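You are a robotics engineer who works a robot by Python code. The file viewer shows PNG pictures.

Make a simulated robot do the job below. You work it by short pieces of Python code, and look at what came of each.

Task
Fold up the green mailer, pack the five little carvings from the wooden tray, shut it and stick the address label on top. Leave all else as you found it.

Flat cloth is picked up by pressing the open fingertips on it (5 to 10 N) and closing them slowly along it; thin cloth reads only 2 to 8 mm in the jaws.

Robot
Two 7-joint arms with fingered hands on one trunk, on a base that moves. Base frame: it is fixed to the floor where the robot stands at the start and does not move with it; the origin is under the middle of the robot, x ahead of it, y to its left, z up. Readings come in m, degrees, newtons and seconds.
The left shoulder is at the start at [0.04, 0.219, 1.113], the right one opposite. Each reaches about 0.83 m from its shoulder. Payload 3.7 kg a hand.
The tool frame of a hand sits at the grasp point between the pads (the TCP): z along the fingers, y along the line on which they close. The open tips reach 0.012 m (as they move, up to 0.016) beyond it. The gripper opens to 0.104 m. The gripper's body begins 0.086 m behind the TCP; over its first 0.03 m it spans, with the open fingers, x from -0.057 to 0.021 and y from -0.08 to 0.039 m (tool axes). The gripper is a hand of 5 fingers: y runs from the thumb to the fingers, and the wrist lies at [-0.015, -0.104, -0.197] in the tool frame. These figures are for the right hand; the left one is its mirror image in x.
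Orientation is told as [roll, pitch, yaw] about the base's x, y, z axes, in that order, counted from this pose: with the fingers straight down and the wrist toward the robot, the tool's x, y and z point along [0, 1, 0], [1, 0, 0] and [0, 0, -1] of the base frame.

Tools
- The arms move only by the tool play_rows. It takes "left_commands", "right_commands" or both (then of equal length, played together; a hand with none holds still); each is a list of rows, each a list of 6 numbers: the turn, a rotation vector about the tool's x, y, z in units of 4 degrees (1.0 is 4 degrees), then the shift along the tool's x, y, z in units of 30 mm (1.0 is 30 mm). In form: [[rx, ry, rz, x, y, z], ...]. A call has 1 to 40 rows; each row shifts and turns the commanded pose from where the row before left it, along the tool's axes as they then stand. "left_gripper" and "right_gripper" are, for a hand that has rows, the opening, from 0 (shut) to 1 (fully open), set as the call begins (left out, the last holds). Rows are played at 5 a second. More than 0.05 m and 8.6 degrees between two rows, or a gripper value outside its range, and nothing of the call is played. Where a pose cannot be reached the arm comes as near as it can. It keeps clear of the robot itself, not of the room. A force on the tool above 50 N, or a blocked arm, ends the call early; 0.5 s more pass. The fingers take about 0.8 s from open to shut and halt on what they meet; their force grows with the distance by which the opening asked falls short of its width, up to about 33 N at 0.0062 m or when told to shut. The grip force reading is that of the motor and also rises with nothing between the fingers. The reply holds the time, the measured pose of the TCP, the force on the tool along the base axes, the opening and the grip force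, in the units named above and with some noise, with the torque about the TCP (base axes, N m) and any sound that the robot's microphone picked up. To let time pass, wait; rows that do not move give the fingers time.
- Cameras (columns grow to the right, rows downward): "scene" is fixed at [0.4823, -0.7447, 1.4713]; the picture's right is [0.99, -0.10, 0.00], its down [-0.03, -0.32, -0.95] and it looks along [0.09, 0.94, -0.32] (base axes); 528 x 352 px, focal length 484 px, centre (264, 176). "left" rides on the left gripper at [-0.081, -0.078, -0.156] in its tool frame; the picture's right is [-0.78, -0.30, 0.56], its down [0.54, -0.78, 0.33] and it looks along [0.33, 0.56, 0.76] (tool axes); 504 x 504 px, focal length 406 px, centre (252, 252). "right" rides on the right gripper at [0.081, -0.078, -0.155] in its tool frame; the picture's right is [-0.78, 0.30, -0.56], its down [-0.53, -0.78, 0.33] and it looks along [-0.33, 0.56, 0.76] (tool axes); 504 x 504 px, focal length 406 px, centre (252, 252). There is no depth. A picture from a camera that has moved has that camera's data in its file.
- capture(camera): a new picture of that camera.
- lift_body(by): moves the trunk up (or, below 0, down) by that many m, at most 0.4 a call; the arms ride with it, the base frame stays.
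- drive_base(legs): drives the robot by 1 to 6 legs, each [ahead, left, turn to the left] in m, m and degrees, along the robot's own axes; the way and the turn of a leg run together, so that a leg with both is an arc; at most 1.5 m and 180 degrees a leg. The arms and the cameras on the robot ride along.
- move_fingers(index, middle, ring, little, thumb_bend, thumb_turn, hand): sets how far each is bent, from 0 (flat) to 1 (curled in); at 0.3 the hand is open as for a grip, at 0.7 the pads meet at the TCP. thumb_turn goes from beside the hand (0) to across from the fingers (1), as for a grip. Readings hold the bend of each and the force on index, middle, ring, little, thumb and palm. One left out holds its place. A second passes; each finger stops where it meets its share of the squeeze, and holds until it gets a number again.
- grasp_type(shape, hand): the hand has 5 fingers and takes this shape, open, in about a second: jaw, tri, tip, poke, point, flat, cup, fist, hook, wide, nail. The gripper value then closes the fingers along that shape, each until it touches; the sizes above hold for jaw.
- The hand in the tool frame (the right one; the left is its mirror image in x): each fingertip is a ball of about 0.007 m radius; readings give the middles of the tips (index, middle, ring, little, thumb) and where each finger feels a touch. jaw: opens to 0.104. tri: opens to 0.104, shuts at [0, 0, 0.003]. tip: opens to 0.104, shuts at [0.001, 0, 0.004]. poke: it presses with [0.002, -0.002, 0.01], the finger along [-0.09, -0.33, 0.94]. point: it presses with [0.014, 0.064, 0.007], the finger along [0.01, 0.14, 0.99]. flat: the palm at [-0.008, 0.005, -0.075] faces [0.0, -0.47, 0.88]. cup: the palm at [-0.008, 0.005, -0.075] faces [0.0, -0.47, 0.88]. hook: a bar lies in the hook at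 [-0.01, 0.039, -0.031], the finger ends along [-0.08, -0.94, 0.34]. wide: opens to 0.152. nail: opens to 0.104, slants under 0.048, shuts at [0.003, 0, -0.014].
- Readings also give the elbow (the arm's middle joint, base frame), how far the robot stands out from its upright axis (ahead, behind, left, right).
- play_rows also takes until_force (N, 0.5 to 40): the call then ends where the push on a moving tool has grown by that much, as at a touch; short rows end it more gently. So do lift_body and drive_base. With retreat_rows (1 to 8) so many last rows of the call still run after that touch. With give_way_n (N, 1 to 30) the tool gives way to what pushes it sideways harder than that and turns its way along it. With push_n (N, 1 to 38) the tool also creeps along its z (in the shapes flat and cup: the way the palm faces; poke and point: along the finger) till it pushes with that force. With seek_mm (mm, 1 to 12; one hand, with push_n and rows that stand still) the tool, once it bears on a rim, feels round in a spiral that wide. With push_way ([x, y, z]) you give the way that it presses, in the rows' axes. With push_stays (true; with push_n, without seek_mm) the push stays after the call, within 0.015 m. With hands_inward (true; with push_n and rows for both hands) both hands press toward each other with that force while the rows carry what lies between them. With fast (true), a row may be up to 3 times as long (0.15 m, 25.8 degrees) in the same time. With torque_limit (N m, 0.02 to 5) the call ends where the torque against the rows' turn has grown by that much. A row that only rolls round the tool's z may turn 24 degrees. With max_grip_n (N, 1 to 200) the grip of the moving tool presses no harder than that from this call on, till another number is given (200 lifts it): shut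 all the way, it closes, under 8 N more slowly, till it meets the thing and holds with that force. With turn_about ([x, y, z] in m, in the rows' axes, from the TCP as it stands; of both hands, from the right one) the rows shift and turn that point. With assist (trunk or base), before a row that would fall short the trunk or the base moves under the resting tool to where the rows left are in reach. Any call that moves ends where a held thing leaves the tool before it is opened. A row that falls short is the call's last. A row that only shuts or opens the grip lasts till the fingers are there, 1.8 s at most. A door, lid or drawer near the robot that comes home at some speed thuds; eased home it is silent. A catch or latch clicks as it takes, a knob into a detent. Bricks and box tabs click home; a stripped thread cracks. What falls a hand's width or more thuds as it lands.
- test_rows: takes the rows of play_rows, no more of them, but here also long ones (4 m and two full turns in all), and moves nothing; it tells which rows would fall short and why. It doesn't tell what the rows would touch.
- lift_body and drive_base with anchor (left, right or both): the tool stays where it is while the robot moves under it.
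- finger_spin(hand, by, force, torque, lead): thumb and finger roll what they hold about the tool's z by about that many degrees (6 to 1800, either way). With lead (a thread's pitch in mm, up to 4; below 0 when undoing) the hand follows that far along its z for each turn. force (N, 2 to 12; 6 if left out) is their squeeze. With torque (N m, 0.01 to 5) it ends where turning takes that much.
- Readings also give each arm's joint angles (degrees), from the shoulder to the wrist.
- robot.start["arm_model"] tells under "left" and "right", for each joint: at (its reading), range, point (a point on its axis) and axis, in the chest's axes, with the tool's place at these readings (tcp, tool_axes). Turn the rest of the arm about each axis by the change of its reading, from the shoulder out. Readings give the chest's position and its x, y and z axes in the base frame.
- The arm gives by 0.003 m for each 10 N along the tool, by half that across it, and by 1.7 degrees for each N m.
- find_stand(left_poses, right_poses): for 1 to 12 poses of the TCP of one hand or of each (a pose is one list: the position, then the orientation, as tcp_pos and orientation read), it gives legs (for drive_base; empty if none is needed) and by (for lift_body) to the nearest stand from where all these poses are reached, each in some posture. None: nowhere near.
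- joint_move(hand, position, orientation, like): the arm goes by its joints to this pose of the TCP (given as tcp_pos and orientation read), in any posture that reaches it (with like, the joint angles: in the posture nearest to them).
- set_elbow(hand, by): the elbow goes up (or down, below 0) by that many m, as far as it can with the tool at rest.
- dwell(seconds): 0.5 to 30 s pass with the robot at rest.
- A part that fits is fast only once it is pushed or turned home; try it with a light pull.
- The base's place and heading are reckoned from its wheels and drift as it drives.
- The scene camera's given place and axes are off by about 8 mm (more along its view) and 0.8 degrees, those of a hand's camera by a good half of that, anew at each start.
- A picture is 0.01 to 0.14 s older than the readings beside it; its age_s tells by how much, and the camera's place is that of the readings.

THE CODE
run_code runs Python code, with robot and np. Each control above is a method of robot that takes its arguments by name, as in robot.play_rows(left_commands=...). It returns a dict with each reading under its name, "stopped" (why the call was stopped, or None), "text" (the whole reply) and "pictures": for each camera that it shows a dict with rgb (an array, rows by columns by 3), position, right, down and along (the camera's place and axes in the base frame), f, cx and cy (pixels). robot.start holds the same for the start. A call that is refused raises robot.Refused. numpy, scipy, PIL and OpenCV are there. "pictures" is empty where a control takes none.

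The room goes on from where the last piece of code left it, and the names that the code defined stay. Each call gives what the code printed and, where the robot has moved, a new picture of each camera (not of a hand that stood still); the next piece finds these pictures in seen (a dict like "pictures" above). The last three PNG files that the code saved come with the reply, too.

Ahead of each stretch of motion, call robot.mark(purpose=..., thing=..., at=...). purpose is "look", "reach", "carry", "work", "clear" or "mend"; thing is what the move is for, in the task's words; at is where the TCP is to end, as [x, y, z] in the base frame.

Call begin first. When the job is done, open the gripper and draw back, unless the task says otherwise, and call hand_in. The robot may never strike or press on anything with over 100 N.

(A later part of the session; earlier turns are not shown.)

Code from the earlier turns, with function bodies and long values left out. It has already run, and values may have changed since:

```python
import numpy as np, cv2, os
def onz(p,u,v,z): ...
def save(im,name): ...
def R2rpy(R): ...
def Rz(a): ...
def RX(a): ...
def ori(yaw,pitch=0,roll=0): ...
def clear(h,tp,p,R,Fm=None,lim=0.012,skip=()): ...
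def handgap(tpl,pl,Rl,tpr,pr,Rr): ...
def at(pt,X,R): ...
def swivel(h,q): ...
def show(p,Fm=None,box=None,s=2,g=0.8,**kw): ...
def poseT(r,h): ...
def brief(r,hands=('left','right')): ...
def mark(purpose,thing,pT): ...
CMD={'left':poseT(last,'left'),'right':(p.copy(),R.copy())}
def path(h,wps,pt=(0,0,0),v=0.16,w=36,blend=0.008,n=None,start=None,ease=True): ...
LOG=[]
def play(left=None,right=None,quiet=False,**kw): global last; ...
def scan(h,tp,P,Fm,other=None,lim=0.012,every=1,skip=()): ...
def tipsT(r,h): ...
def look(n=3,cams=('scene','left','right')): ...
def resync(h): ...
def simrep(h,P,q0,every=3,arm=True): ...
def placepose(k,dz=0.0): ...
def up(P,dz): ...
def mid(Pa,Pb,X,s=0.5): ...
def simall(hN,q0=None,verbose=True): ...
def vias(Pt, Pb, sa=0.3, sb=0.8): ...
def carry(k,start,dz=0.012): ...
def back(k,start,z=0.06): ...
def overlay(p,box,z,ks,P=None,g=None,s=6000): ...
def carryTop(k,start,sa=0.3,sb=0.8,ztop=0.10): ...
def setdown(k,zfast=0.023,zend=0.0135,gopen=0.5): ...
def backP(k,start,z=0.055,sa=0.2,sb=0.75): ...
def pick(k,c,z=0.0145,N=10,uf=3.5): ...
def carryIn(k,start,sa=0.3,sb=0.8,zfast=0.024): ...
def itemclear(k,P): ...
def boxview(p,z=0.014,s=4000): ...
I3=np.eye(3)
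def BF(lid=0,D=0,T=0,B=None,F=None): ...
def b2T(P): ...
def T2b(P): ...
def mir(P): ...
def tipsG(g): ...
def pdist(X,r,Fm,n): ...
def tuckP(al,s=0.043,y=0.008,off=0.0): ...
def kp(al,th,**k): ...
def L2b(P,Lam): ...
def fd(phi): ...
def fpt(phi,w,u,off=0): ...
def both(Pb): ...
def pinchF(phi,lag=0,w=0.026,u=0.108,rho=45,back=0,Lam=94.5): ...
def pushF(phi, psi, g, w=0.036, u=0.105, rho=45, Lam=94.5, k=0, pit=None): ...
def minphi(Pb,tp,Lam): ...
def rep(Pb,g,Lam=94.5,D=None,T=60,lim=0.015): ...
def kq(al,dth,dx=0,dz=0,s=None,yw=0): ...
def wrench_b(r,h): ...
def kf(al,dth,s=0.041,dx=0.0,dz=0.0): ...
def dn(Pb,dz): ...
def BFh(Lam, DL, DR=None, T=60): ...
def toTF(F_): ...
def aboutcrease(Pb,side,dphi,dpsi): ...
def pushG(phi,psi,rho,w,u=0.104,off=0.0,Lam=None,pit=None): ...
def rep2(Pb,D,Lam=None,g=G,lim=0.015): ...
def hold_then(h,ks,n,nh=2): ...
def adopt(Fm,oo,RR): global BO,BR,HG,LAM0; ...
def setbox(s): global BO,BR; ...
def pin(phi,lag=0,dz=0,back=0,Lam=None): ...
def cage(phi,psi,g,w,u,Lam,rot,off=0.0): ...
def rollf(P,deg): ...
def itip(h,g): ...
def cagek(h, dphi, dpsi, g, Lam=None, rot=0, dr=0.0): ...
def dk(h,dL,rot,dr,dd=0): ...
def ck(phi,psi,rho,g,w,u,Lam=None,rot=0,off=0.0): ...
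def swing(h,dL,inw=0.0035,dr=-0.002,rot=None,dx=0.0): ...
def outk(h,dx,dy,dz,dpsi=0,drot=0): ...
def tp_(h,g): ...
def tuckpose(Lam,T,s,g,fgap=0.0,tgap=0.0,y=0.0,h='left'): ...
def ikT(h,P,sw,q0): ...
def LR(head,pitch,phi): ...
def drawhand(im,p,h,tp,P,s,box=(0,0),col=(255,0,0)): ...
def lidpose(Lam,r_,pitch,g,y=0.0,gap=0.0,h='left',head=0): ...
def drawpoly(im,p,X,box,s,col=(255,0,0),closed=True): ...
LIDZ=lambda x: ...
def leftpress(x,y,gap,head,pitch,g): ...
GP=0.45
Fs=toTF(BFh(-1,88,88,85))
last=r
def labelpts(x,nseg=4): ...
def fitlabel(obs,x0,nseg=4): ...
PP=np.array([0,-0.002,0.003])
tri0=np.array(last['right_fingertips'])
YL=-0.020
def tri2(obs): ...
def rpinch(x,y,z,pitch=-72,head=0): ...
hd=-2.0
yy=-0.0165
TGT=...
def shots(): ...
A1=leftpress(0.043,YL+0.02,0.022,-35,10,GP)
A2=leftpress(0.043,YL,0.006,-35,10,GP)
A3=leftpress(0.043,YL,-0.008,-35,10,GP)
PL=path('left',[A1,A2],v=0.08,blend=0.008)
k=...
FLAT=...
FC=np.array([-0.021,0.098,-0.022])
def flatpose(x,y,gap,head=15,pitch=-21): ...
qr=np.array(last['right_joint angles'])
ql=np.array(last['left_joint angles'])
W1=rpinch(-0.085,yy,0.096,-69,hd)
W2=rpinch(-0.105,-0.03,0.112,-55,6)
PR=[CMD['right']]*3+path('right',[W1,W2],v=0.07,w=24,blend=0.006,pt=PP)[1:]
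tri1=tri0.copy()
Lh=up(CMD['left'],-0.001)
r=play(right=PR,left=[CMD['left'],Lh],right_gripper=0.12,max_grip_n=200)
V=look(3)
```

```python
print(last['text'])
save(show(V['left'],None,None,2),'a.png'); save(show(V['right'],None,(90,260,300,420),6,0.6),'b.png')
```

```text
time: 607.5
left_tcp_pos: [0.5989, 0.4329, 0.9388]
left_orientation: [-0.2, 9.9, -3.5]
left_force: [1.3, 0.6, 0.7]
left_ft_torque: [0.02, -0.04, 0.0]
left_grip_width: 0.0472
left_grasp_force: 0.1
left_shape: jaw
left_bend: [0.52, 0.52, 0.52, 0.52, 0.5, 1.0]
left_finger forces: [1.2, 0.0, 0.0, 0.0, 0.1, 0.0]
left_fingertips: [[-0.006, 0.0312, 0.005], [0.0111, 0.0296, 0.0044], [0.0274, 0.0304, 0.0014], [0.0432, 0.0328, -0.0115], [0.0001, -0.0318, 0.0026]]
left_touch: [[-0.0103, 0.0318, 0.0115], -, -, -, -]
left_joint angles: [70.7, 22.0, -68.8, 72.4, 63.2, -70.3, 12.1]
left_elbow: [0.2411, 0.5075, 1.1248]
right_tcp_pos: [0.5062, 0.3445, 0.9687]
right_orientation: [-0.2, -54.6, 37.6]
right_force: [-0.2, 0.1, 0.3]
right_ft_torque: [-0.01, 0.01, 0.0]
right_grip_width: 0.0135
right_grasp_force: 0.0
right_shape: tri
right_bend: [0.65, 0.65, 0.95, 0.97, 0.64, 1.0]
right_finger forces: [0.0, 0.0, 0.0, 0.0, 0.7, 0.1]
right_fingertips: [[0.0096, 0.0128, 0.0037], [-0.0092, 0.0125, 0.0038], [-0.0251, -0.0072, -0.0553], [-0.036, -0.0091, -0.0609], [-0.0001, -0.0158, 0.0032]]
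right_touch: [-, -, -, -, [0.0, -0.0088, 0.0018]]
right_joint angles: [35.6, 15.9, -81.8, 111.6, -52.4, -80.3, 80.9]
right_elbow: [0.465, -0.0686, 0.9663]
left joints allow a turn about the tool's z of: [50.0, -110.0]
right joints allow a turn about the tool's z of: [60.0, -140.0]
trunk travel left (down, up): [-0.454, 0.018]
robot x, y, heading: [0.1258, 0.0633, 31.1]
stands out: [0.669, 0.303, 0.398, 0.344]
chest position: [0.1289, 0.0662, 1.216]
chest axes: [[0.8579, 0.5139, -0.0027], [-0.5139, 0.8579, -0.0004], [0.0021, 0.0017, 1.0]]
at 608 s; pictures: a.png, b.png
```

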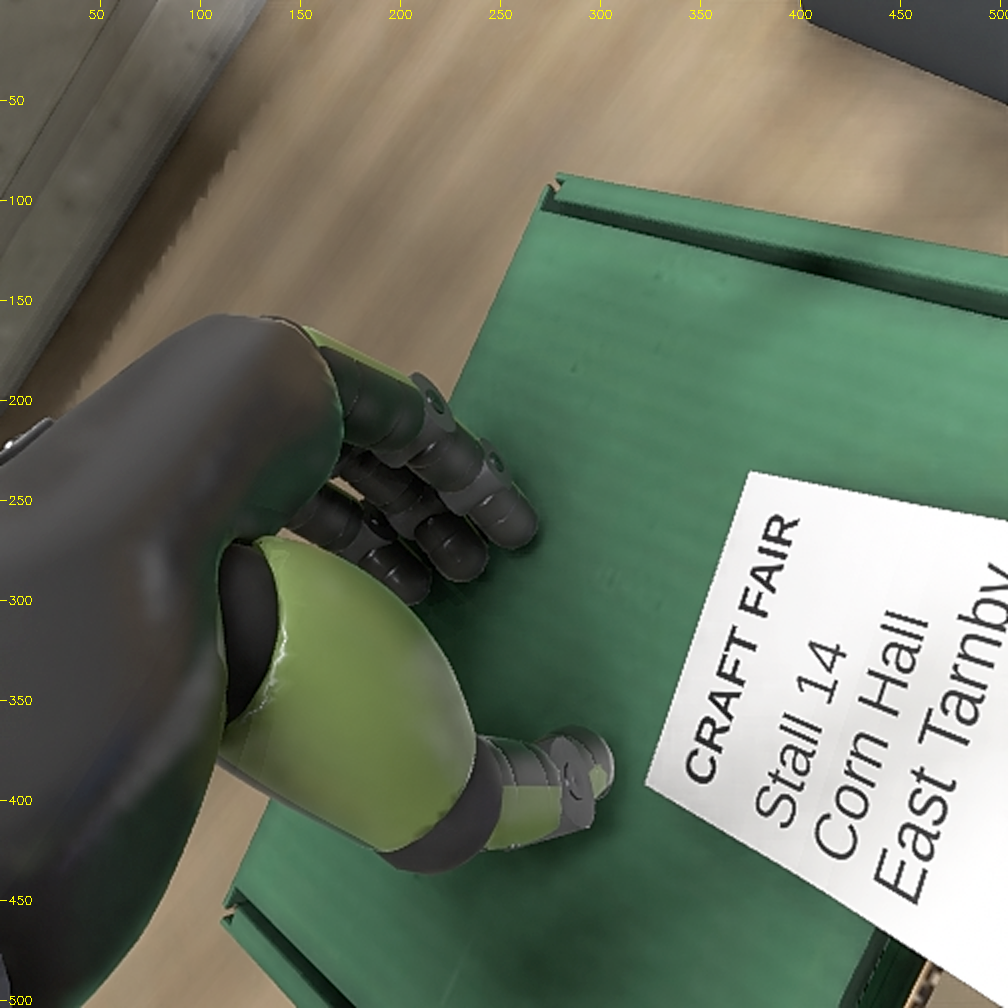

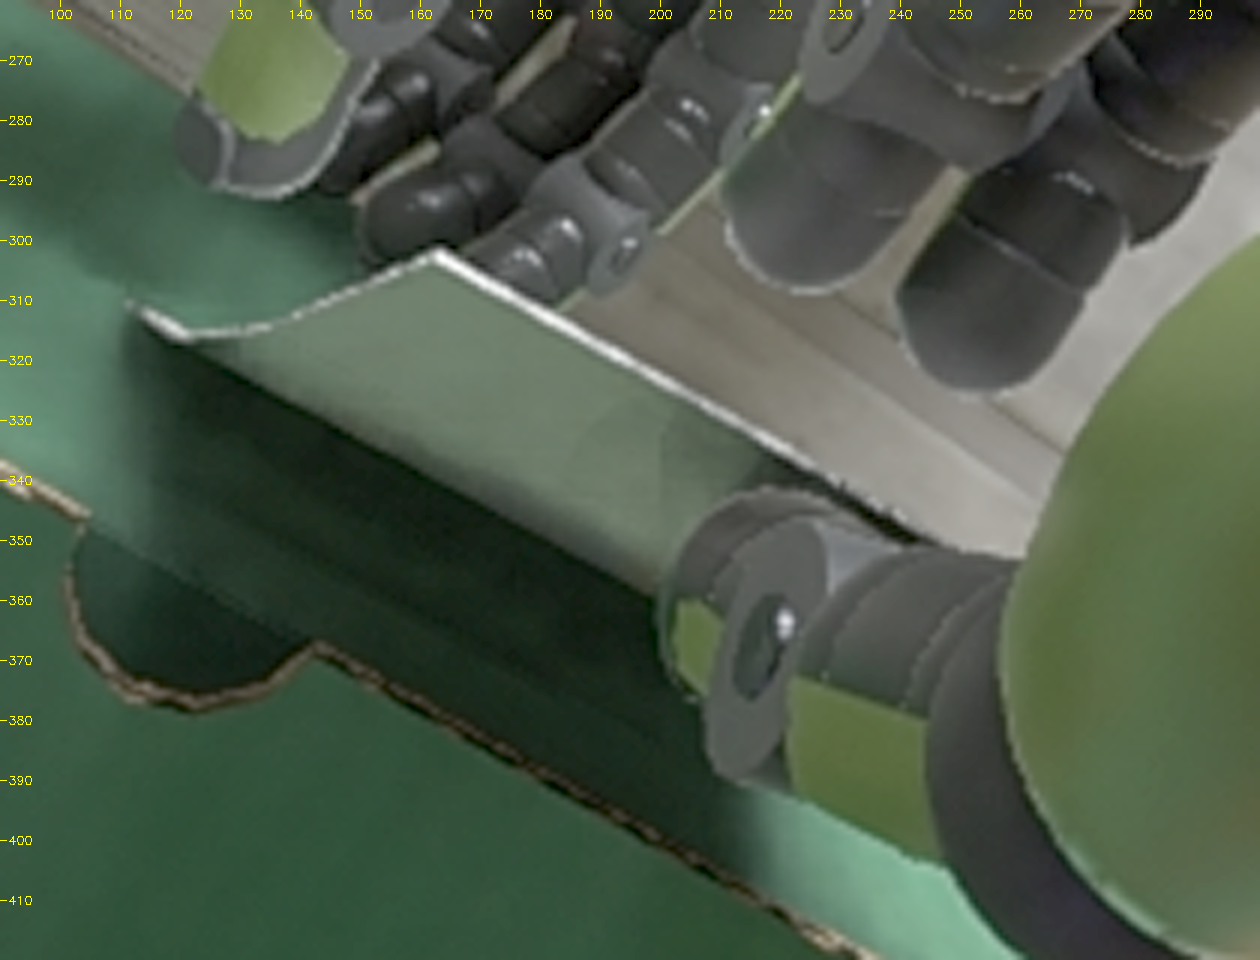

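```python
for n,a,b in (('far-left',(322.5,392),(111.5,310.5)),):
    X,res=tri2([(V['left'],np.array(a)),(V['right'],np.array(b))]); print(n,np.round(T2b((X,I3))[0],4),res)
print('far-right',np.round(T2b((onz(V['left'],374.5,235.5,0.0705),I3))[0],4))
resync('left')
LW=leftpress(0.043,0.045,0.035,-35,10,GP)
PL=path('left',[up(CMD['left'],0.015),LW],v=0.08,blend=0.006)
Hv=rpinch(-0.0286,yy,0.1385,-72,hd)
PR=[CMD['right']]*5+path('right',[rpinch(-0.100,-0.027,0.142,-66,3),rpinch(-0.06,-0.02,0.146,-72,-1),Hv],v=0.07,w=22,blend=0.008,pt=PP)[1:]
print(len(PL),len(PR))
for i,P in enumerate(PR):
    g=handgap(tp_('left',GP),*PL[min(i,len(PL)-1)],tri0,*P)
    if g[0]<25: print(i,g)
mark('mend','address label',Hv[0])
r=play(right=PR,left=PL,right_gripper=0,max_grip_n=7)
V=look(3); shots()
```

```text
far-left [-0.0159  0.0154  0.0644] [array([-0.3,  0.4]), array([0.2, 0.3])]
far-right [-0.009  -0.0604  0.07  ]
8 15
t 611.5 stopped: None
  left T [ 0.049  -0.0376  0.1211] [ -0.2   9.9 -17.7] F [-0.1  0.8 -0.6] w 0.0472 gf 0.0 ff [0.0, 0.1, 0.0, 0.0, 0.1, 0.1] q [72, 30, -65, 76, 68, -74, 7] elb [-0.29  0.09  0.29]
  right T [ 0.0259 -0.1265  0.1413] [  0.3 -71.7  15.1] F [ 0.5 -0.   0. ] w 0.0013 gf 6.8 ff [2.7, 1.8, 0.0, 0.0, 3.7, 0.0] q [40, 6, -81, 88, -69, -80, 94] elb [-0.18 -0.49  0.13]
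  > right_touch: [[0.0082, -0.0041, 0.0027], [-0.0099, -0.0031, 0.0025], -, -, [0.0, -0.0042, 0.0027]]
  > left joints allow a turn about the tool's z of: [60.0, -120.0]
  > right joints allow a turn about the tool's z of: [50.0, -180.0]
  off plan left [-0.6  1.2 -1.3] 0.2
  off plan right [-0.  -0.7 -0.5] 0.3
at 612 s; pictures: scene, right, left, a.png, b.png, c.png
```

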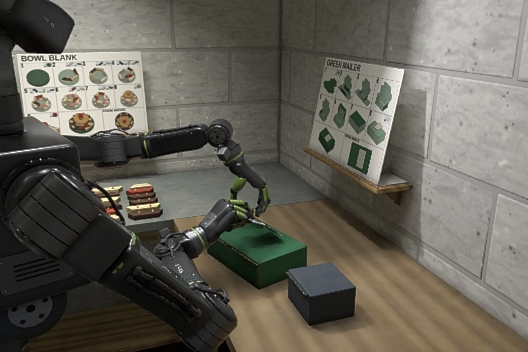

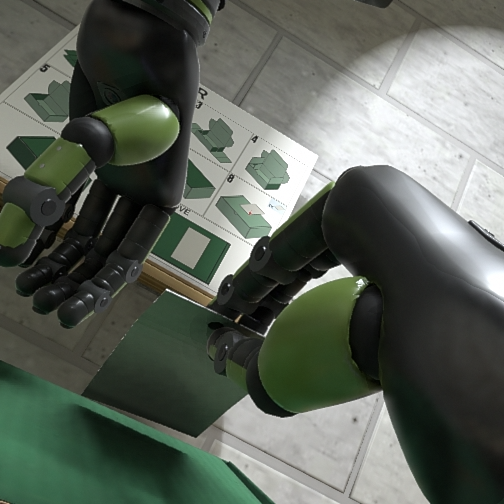

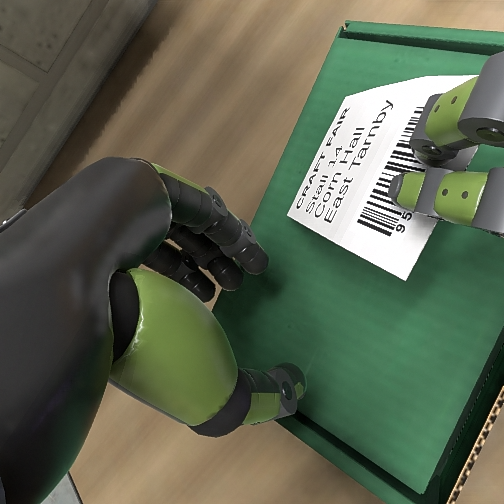

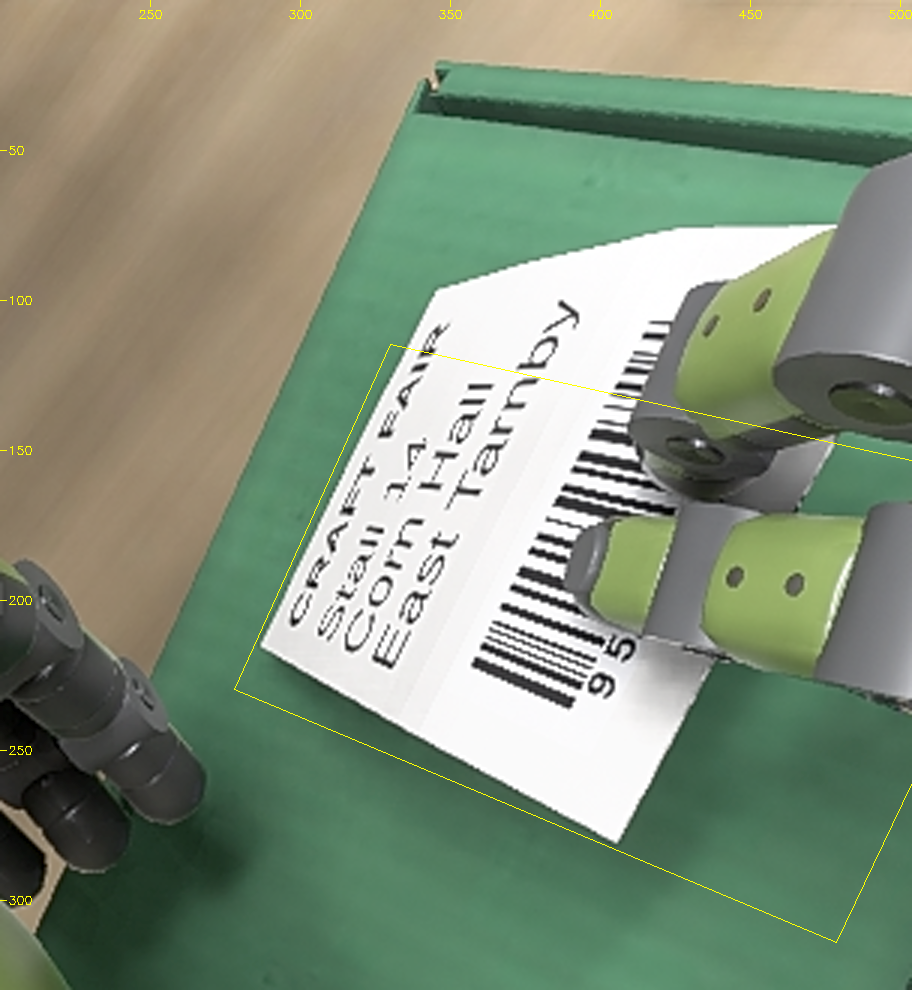

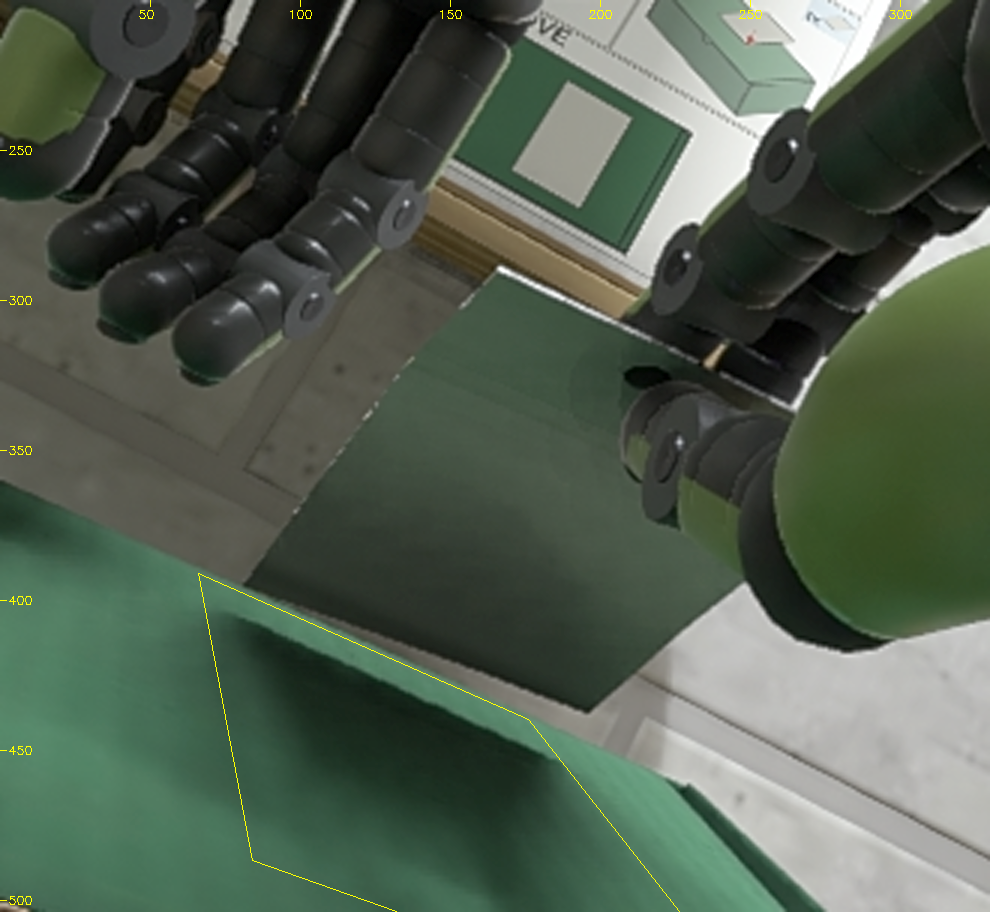

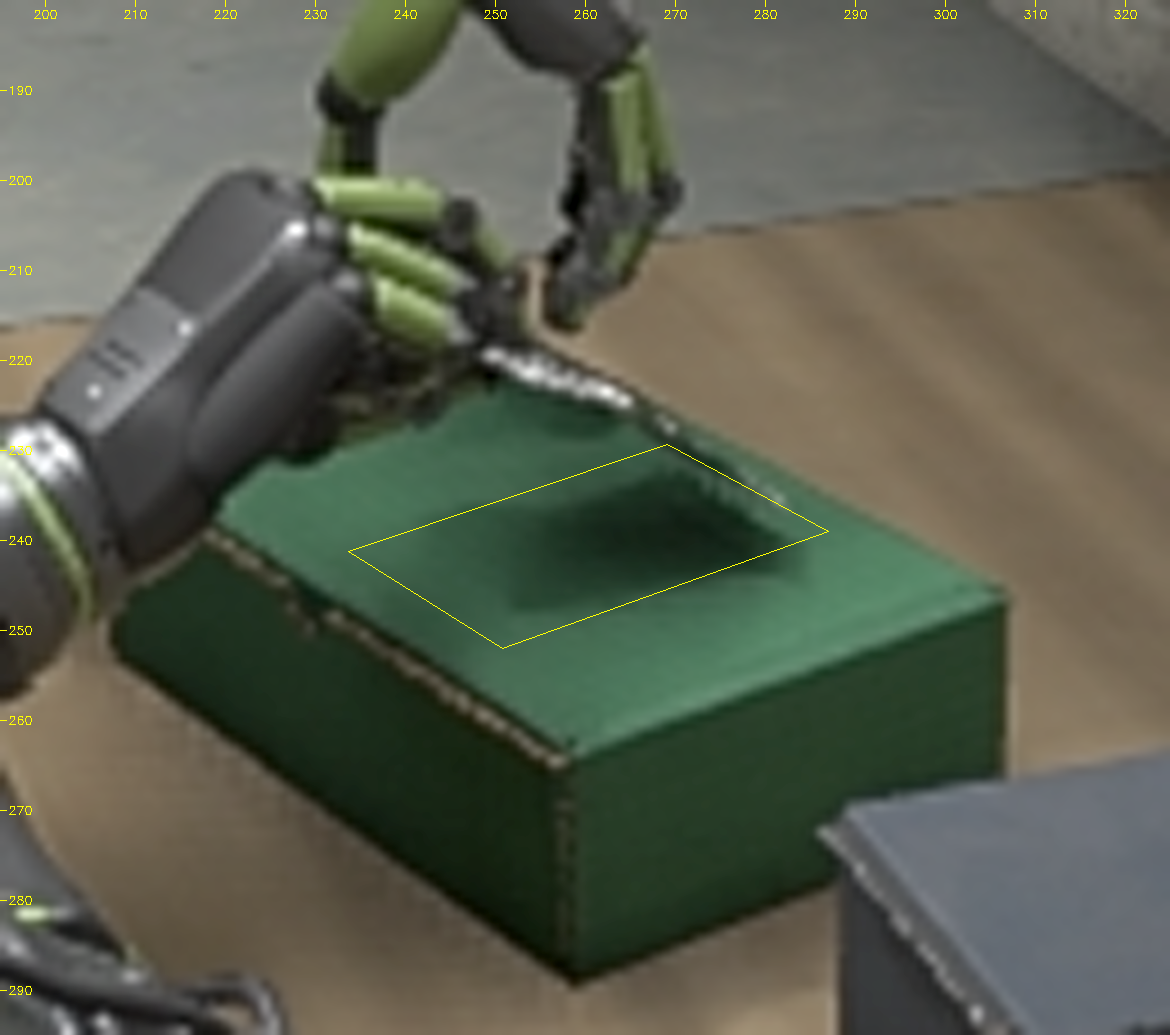

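```python
C={}
for n,a,b in (('fl',(286.5,215),(81,394)),('fr',(345,96),(195.5,437)),('nl',(405.5,280.5),(166,288.5))):
    X,res=tri2([(V['left'],np.array(a)),(V['right'],np.array(b))]); C[n]=T2b((X,I3))[0]; print(n,np.round(C[n],4),res)
e=C['fl']-C['fr']; print('far edge yaw',np.degrees(np.arctan2(-e[0],e[1])),'roll',np.degrees(np.arctan2(e[2],e[1])),'len',np.linalg.norm(e))
l=C['fl']-C['nl']; print('long edge yaw',np.degrees(np.arctan2(l[1],l[0])))
pm=T2b((poseT(last,'right')[0]+poseT(last,'right')[1]@PP,I3))[0]; print('pinch',pm,'far centre',(C['fl']+C['fr'])/2,'near centre',C['nl']-e/2)
```

```text
fl [0.0556 0.009  0.073 ] [array([-0.8,  1.1]), array([1.3, 0.7])]
fr [ 0.0496 -0.0665  0.0785] [array([-1. ,  1.2]), array([1.2, 0.4])]
nl [-0.0359  0.0213  0.1386] [array([-1.8,  2.1]), array([2. , 1.1])]
far edge yaw -4.484714295973315 roll -4.141527945216166 len 0.07593894811015797
long edge yaw -7.6573044246160915
pinch [-0.0288 -0.0171  0.138 ] far centre [ 0.0526 -0.0287  0.0758] near centre [-0.0389 -0.0164  0.1413]
at 612 s; pictures: none, as the robot has not moved
```

```python
Rc=RX(4.1)@Rz(4.5)
def rp2(x,y,z,pitch=-72): return b2T(at(PP,(x,y,z),Rc@ori(hd,pitch)))
y2=-0.0193
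KR=[rp2(-0.0255,y2,0.1385),rp2(-0.0243,y2,0.1335),rp2(-0.0345,y2,0.113),rp2(-0.0400,y2,0.094,-71)]
PR=path('right',KR,v=0.025,w=10,blend=0.002,pt=PP); print(len(PR))
scan('right',tri0,PR,Fs,other=(tp_('left',GP),CMD['left']),lim=0.012,every=2)
mark('mend','address label',KR[-1][0])
r=play(right=PR,until_force=5); print(wrench_b(r,'right'))
V=look(3); shots()
```

```text
16
t 614.8 stopped: None
  right T [ 0.0163 -0.1335  0.0971] [ 13.3 -70.5   7.4] F [-0.8  1.3  0.7] w 0.0009 gf 7.0 ff [3.0, 1.8, 0.0, 0.0, 4.0, 0.0] q [37, 9, -84, 85, -72, -78, 106] elb [-0.19 -0.51  0.12]
  > right_touch: [[0.0084, -0.0037, 0.0032], [-0.0096, -0.0013, 0.0021], -, -, [0.0007, -0.0038, 0.0027]]
  > right joints allow a turn about the tool's z of: [50.0, -180.0]
  off plan right [ 0.3 -1.2 -0.2] 0.4
(array([-0.3643,  1.5124,  0.7   ]), array([-0.0085,  0.0052,  0.01  ]), array([-0.0423, -0.0209,  0.0966]))
at 615 s; pictures: scene, right, a.png, b.png, c.png
```

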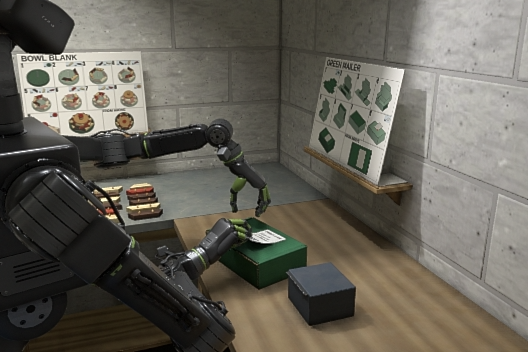

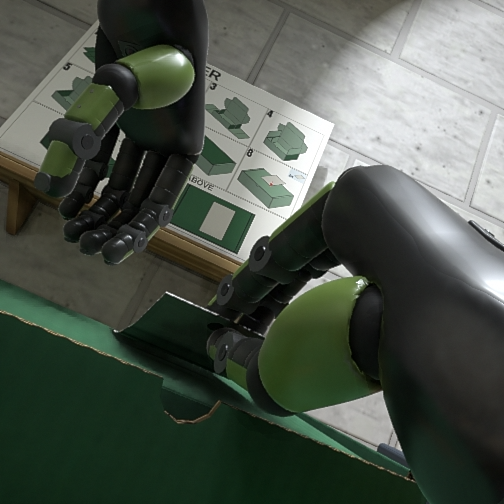

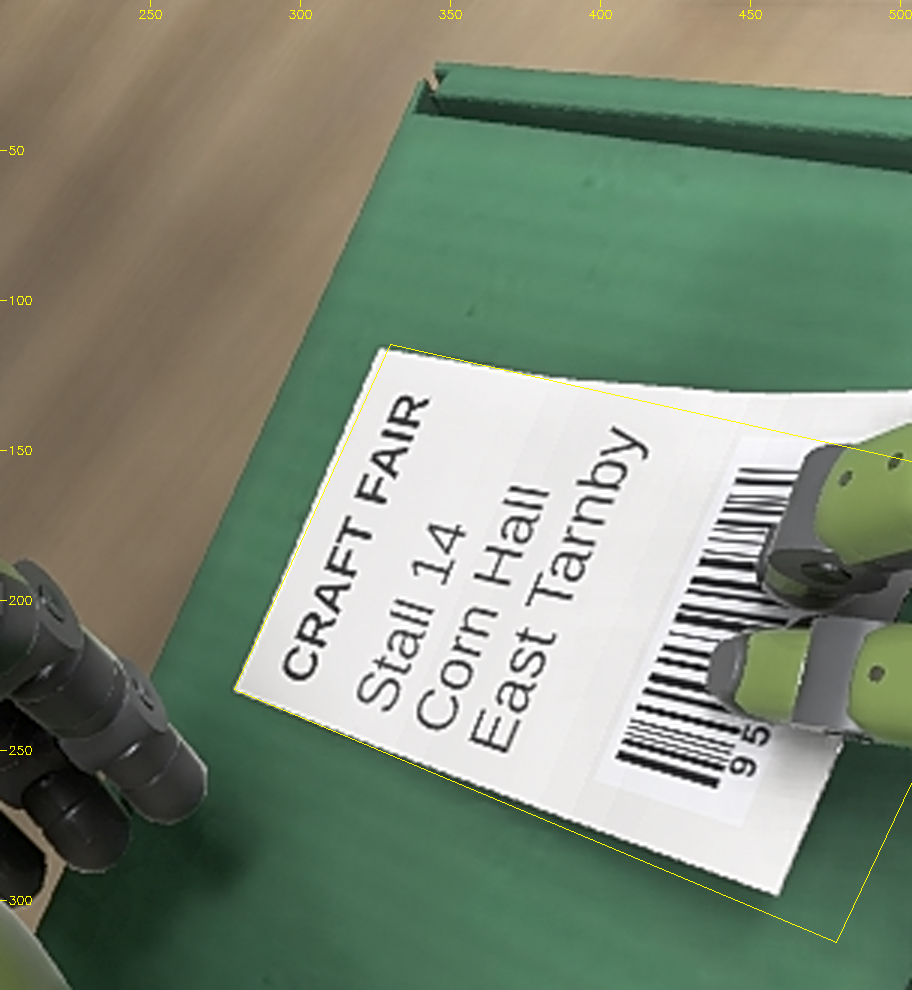

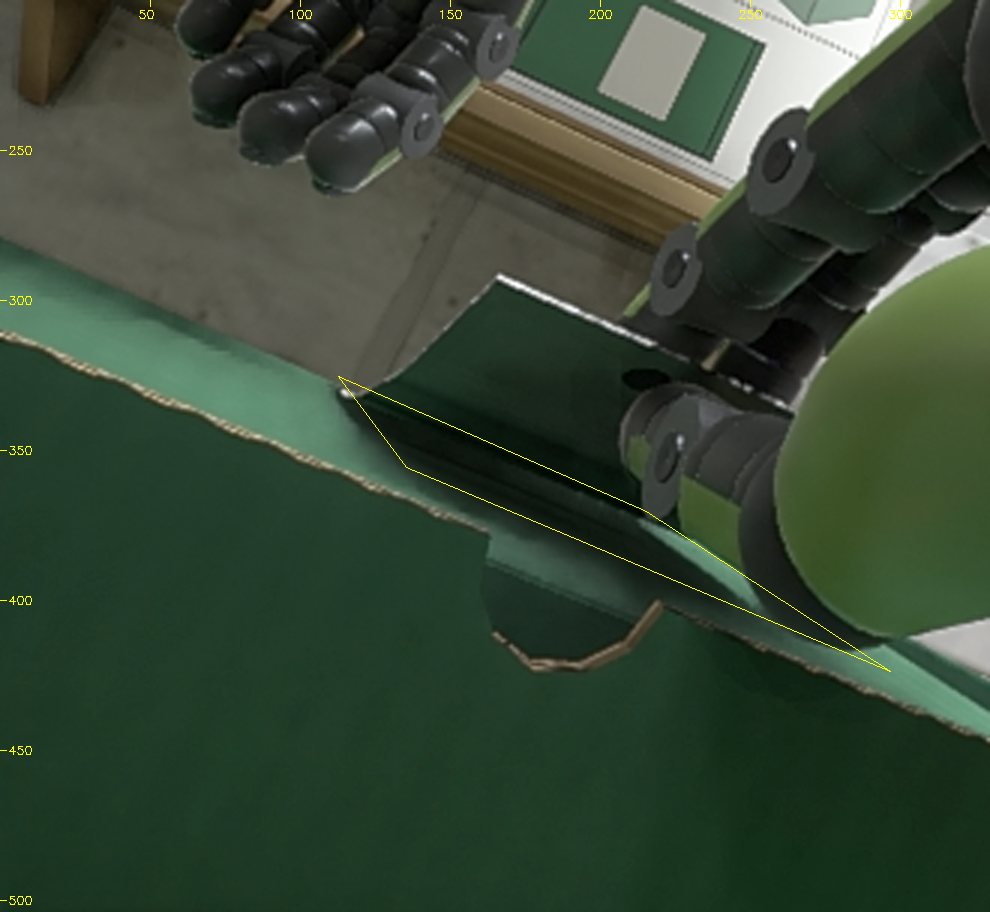

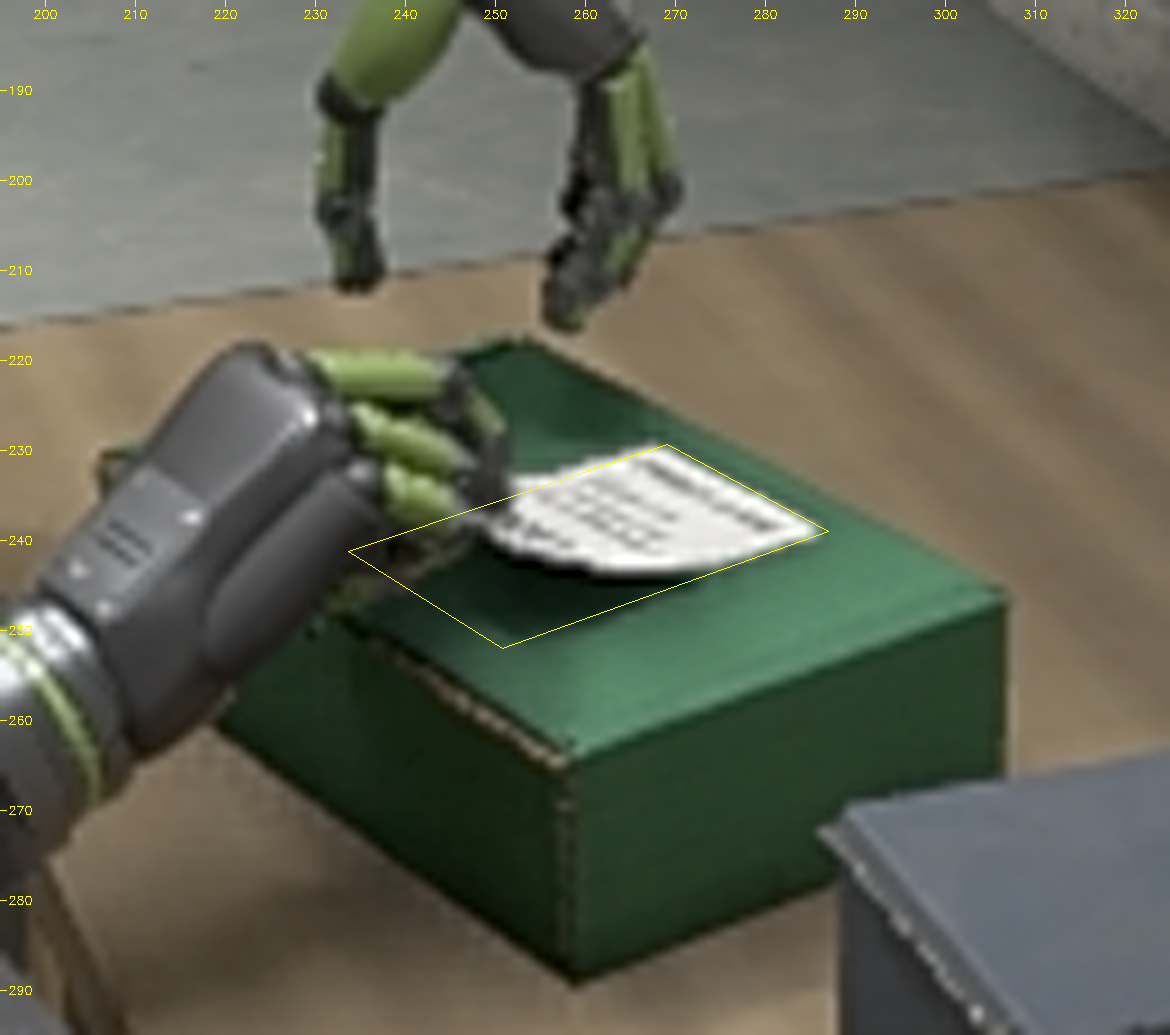

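```python
A1=leftpress(0.041,YL+0.018,0.020,-35,12,GP); A2=leftpress(0.041,YL,0.003,-35,12,GP)
PL=path('left',[A1,A2],v=0.08,blend=0.008)
scan('left',tp_('left',GP),PL,None,other=(tri0,CMD['right']),lim=0.02,every=2)
mark('work','address label',leftpress(0.041,YL,0,-35,12,GP)[0])
r=play(left=PL,quiet=True)
def pressdown(h,N,n=10,stays=True,P=None):
    p0,R0_=CMD[h]; way=[float(v) for v in R0_.T@np.array([0,0,-1.])]
    kw=dict(push_stays=True) if stays else {}
    P=P or [CMD[h]]*(n+1)
    r=play(**{h:P},push_n=N,push_way=way,**kw); p,R=poseT(r,h); pe=P[-1][0]
    CMD[h]=(np.array([pe[0],pe[1],p[2]-N*0.00045]),P[-1][1]); return r
r=pressdown('left',12,12); print(wrench_b(r,'left'))
V=look(3); shots()
```

```text
row 6  (24, 'thumb', 'index')
   row 7  (21, 'thumb', 'index')
t 619.2 stopped: None
  left T [ 0.0692 -0.1011  0.0874] [  0.   11.  -17.6] F [-3.1  1.4 13.1] w 0.0467 gf 0.0 ff [7.4, 5.7, 0.0, 0.0, 0.0, 0.0] q [71, 21, -69, 71, 64, -71, 11] elb [-0.25  0.06  0.27]
  > left_mean force: [-0.66, 0.54, 10.5]
  > left_touch: [[-0.0087, 0.0304, 0.0115], [0.0101, 0.0285, 0.0125], -, -, -]
  > right_mean force: [0.47, 0.05, -0.08]
  > right_touch: [[0.0079, -0.0048, 0.003], [-0.0083, -0.0042, 0.003], -, -, [0.0006, -0.0051, 0.003]]
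  > left joints allow a turn about the tool's z of: [50.0, -100.0]
  off plan left [ 1.9  0.4 -3.9] 1.0
(array([-2.502 ,  2.2339, 13.1   ]), array([-0.1428, -0.2526,  0.    ]), array([ 0.0178, -0.0057,  0.0869]))
at 619 s; pictures: scene, left, a.png, b.png, c.png
```

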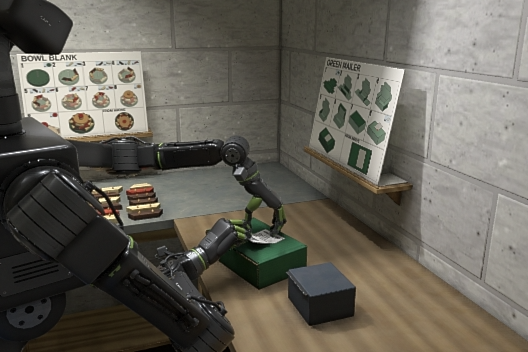

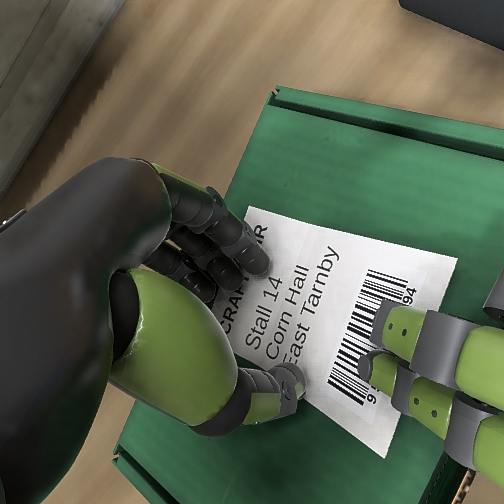

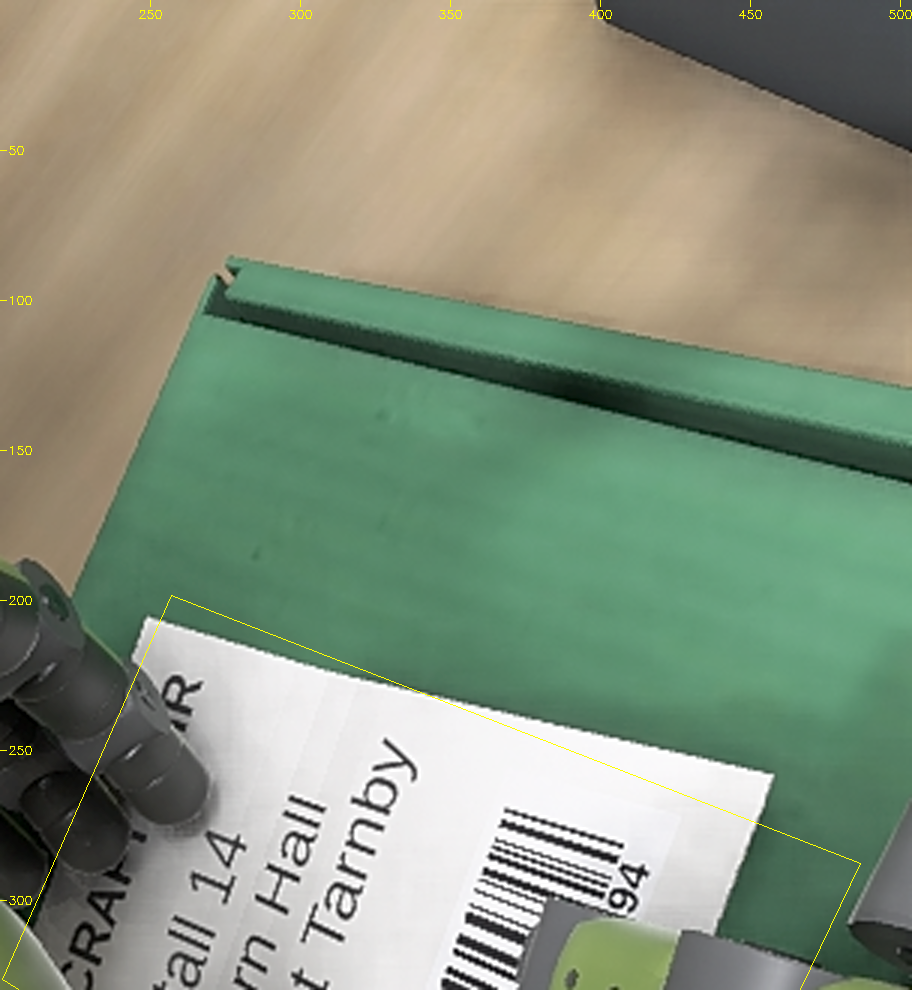

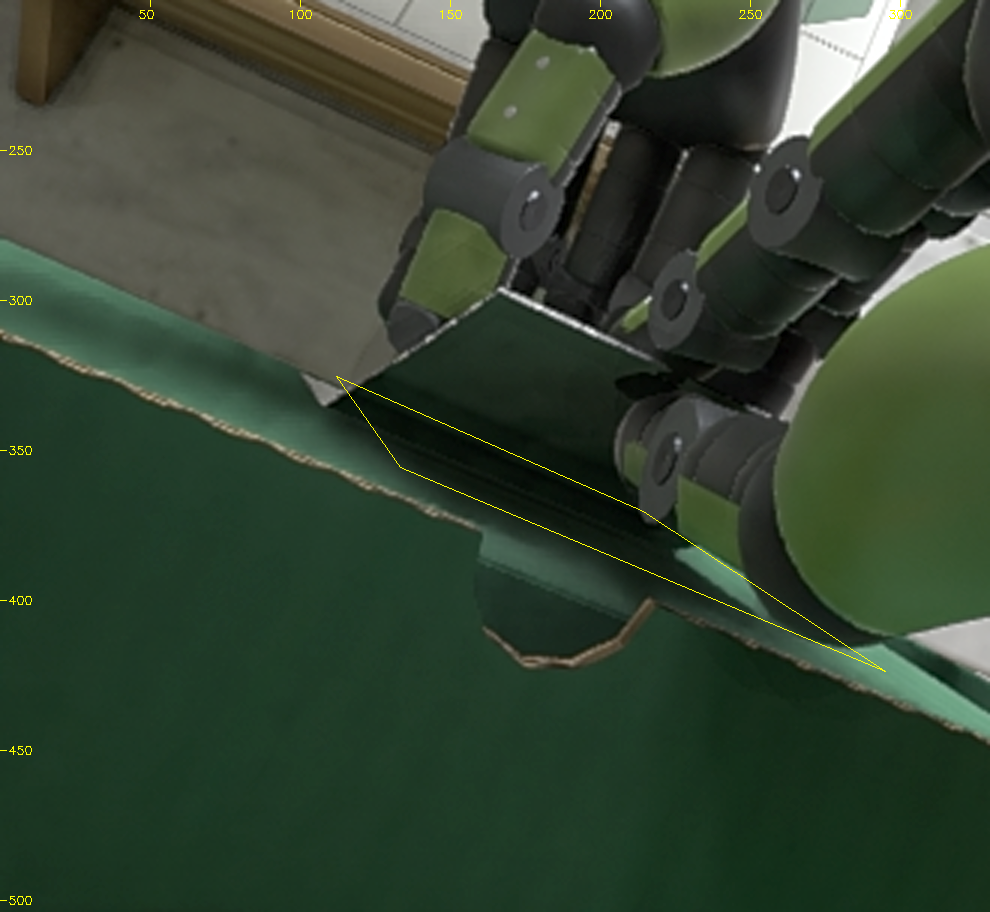

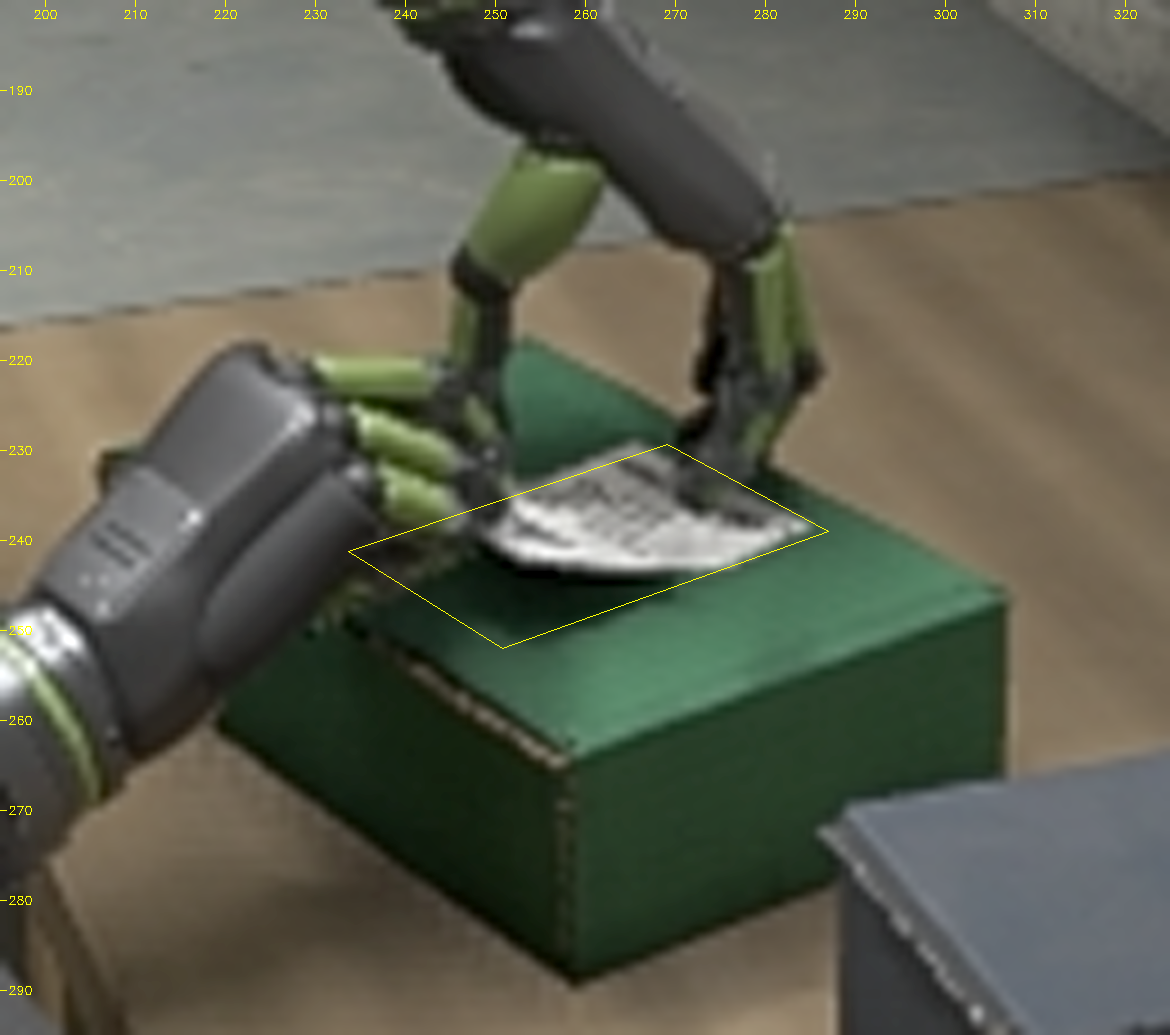

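```python
p=V['left']
def onlid(p,uv,dz=0.0):
    X=onz(p,uv[0],uv[1],0.0705)
    for _ in range(2): b=T2b((X,I3))[0]; X=onz(p,uv[0],uv[1],LIDZ(b[0])-0.0005+dz)
    return T2b((X,I3))[0]
for n,uv in (('far-right',(248.3,205.5)),('right edge',(280,215)),('right edge',(300,221)),('far edge',(244,219)),('far edge',(225,285)),('left edge',(240,358)),('lid back-right',(268,104)),('lid back edge',(225,196)),('lid right edge',(400,136)),('lid right edge',(500,160))):
    print(n,np.round(onlid(p,uv),4))
X,res=tri2([(V['left'],np.array((386,457))),(V['right'],np.array((166.5,295.5)))]); print('nl',np.round(T2b((X,I3))[0],4),res)
print('nr',np.round(T2b((onz(p,457.5,257.5,X[2]),I3))[0],4))
save(show(p,None,(190,170,480,470),4,1.6),'a.png'); print(last['right_fingertips'],last['right_grip_width'])
```

```text
far-right [ 0.0616 -0.0528  0.0701]
right edge [ 0.0412 -0.0544  0.0696]
right edge [ 0.0293 -0.0553  0.0693]
far edge [ 0.0606 -0.0451  0.0701]
far edge [ 0.0547 -0.0082  0.07  ]
left edge [0.0287 0.0212 0.0693]
lid back-right [ 0.0767 -0.1091  0.0705]
lid back edge [ 0.0785 -0.0528  0.0705]
lid right edge [ 0.0003 -0.1088  0.0686]
lid right edge [-0.0423 -0.1088  0.0676]
nl [-0.0527  0.0147  0.0941] [array([-2.2,  3. ]), array([2.3, 2.3])]
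nr [-0.0464 -0.0619  0.0941]
[[0.008, -0.0013, 0.003], [-0.0092, 0.002, 0.0035], [-0.0255, -0.0043, -0.0641], [-0.0369, -0.0055, -0.0712], [0.0004, -0.0116, 0.0032]] 0.0001
at 619 s; pictures: a.png
```

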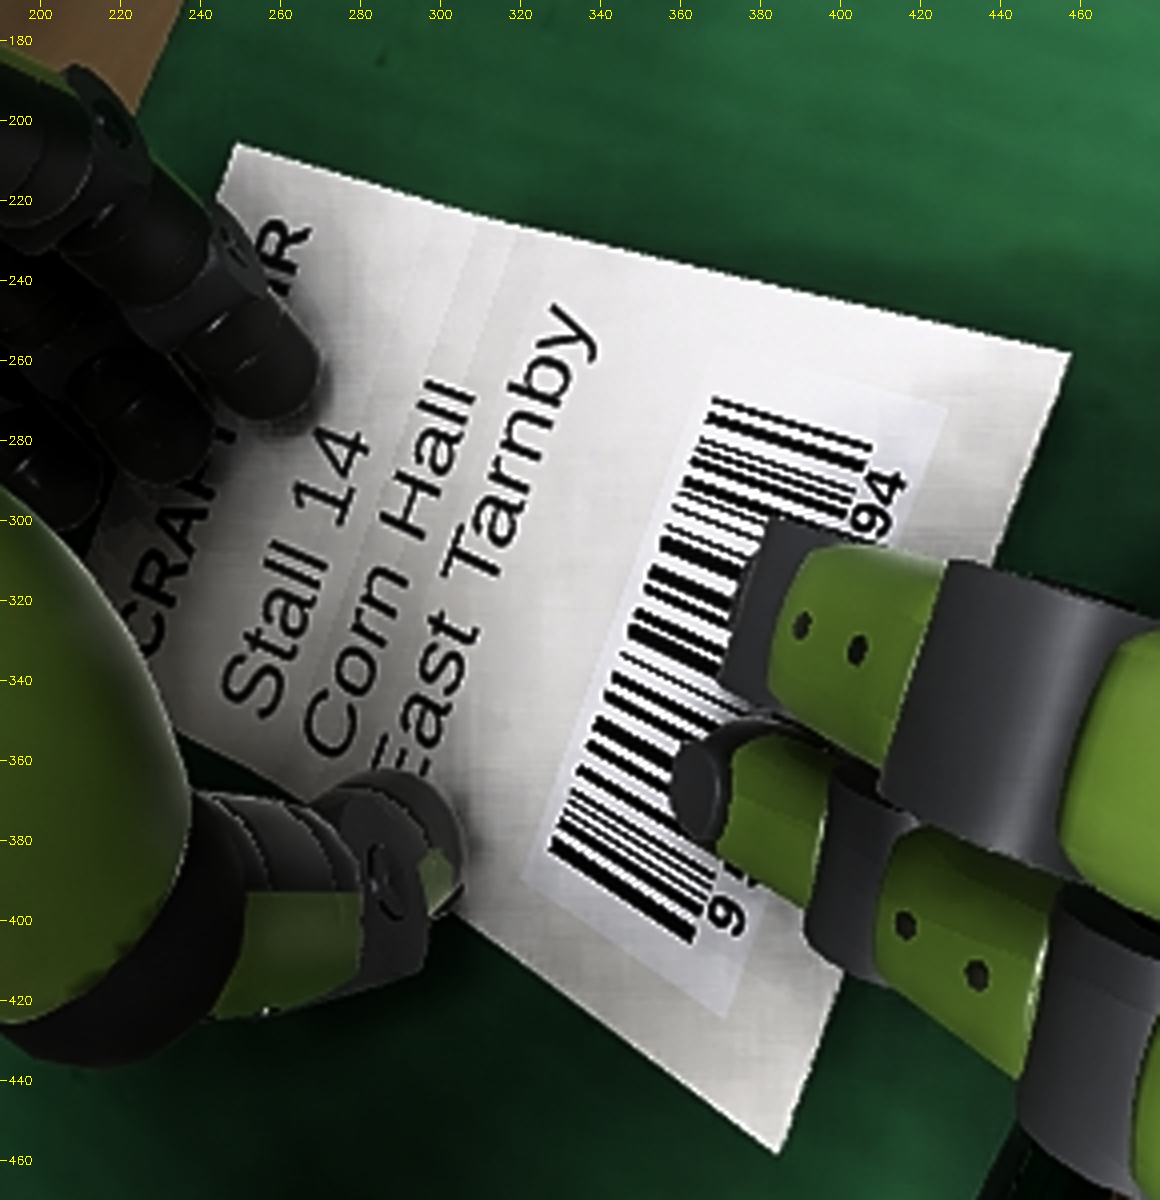

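```python
cR_=np.array([0.041,-0.018,0.07]); pb,Rb=T2b(CMD['right'])
KS=[b2T((cR_+Rz(a)@(pb-cR_),Rz(a)@Rb)) for a in np.linspace(0,-4.6,7)]
mark('mend','address label',KS[-1][0])
r=play(right=KS+[KS[-1]]*2,until_force=5); brief(r,('left',))
V=look(3); p=V['left']
im=show(p,None,(190,170,480,470),4,1.2); drawpoly(im,p,TGT,np.array((190,170,480,470)),4,(255,255,0)); save(im,'a.png')
bb=np.array((195,180,325,295)); im=show(V['scene'],None,bb,9,0.8); drawpoly(im,V['scene'],TGT,bb,9,(255,255,0)); save(im,'b.png')
```

```text
t 621.3 stopped: None
  right T [ 0.0132 -0.1269  0.097 ] [ 12.4 -70.4   3.6] F [ 2.2 -0.9 -0.3] w 0.0001 gf 6.9 ff [2.8, 2.8, 0.0, 0.0, 6.1, 0.0] q [36, 4, -82, 82, -72, -81, 103] elb [-0.2  -0.49  0.11]
  > left_mean force: [-2.41, 0.23, 12.08]
  > left_touch: [[-0.0093, 0.0319, 0.0119], [0.0117, 0.0319, 0.0125], -, -, -]
  > right_mean force: [2.47, -0.57, -0.84]
  > right_touch: [[0.0078, -0.004, 0.0032], [-0.0087, -0.0028, 0.0024], -, -, [0.0012, -0.0045, 0.003]]
  > right joints allow a turn about the tool's z of: [40.0, -170.0]
  off plan right [-1.  -1.1 -0.3] 0.4
t 621.3 stopped: None
  left T [ 0.0693 -0.1015  0.0873] [ -0.3  11.  -17.7] F [-3.5  0.7 11.3] w 0.0484 gf 0.0 ff [9.0, 2.2, 0.0, 0.0, 0.1, 0.0] q [71, 21, -69, 71, 64, -71, 11] elb [-0.25  0.06  0.27]
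  > left_mean force: [-2.41, 0.23, 12.08]
  > left_touch: [[-0.0093, 0.0319, 0.0119], [0.0117, 0.0319, 0.0125], -, -, -]
  > right_mean force: [2.47, -0.57, -0.84]
  > right_touch: [[0.0078, -0.004, 0.0032], [-0.0087, -0.0028, 0.0024], -, -, [0.0012, -0.0045, 0.003]]
  > right joints allow a turn about the tool's z of: [40.0, -170.0]
at 621 s; pictures: scene, right, a.png, b.png
```

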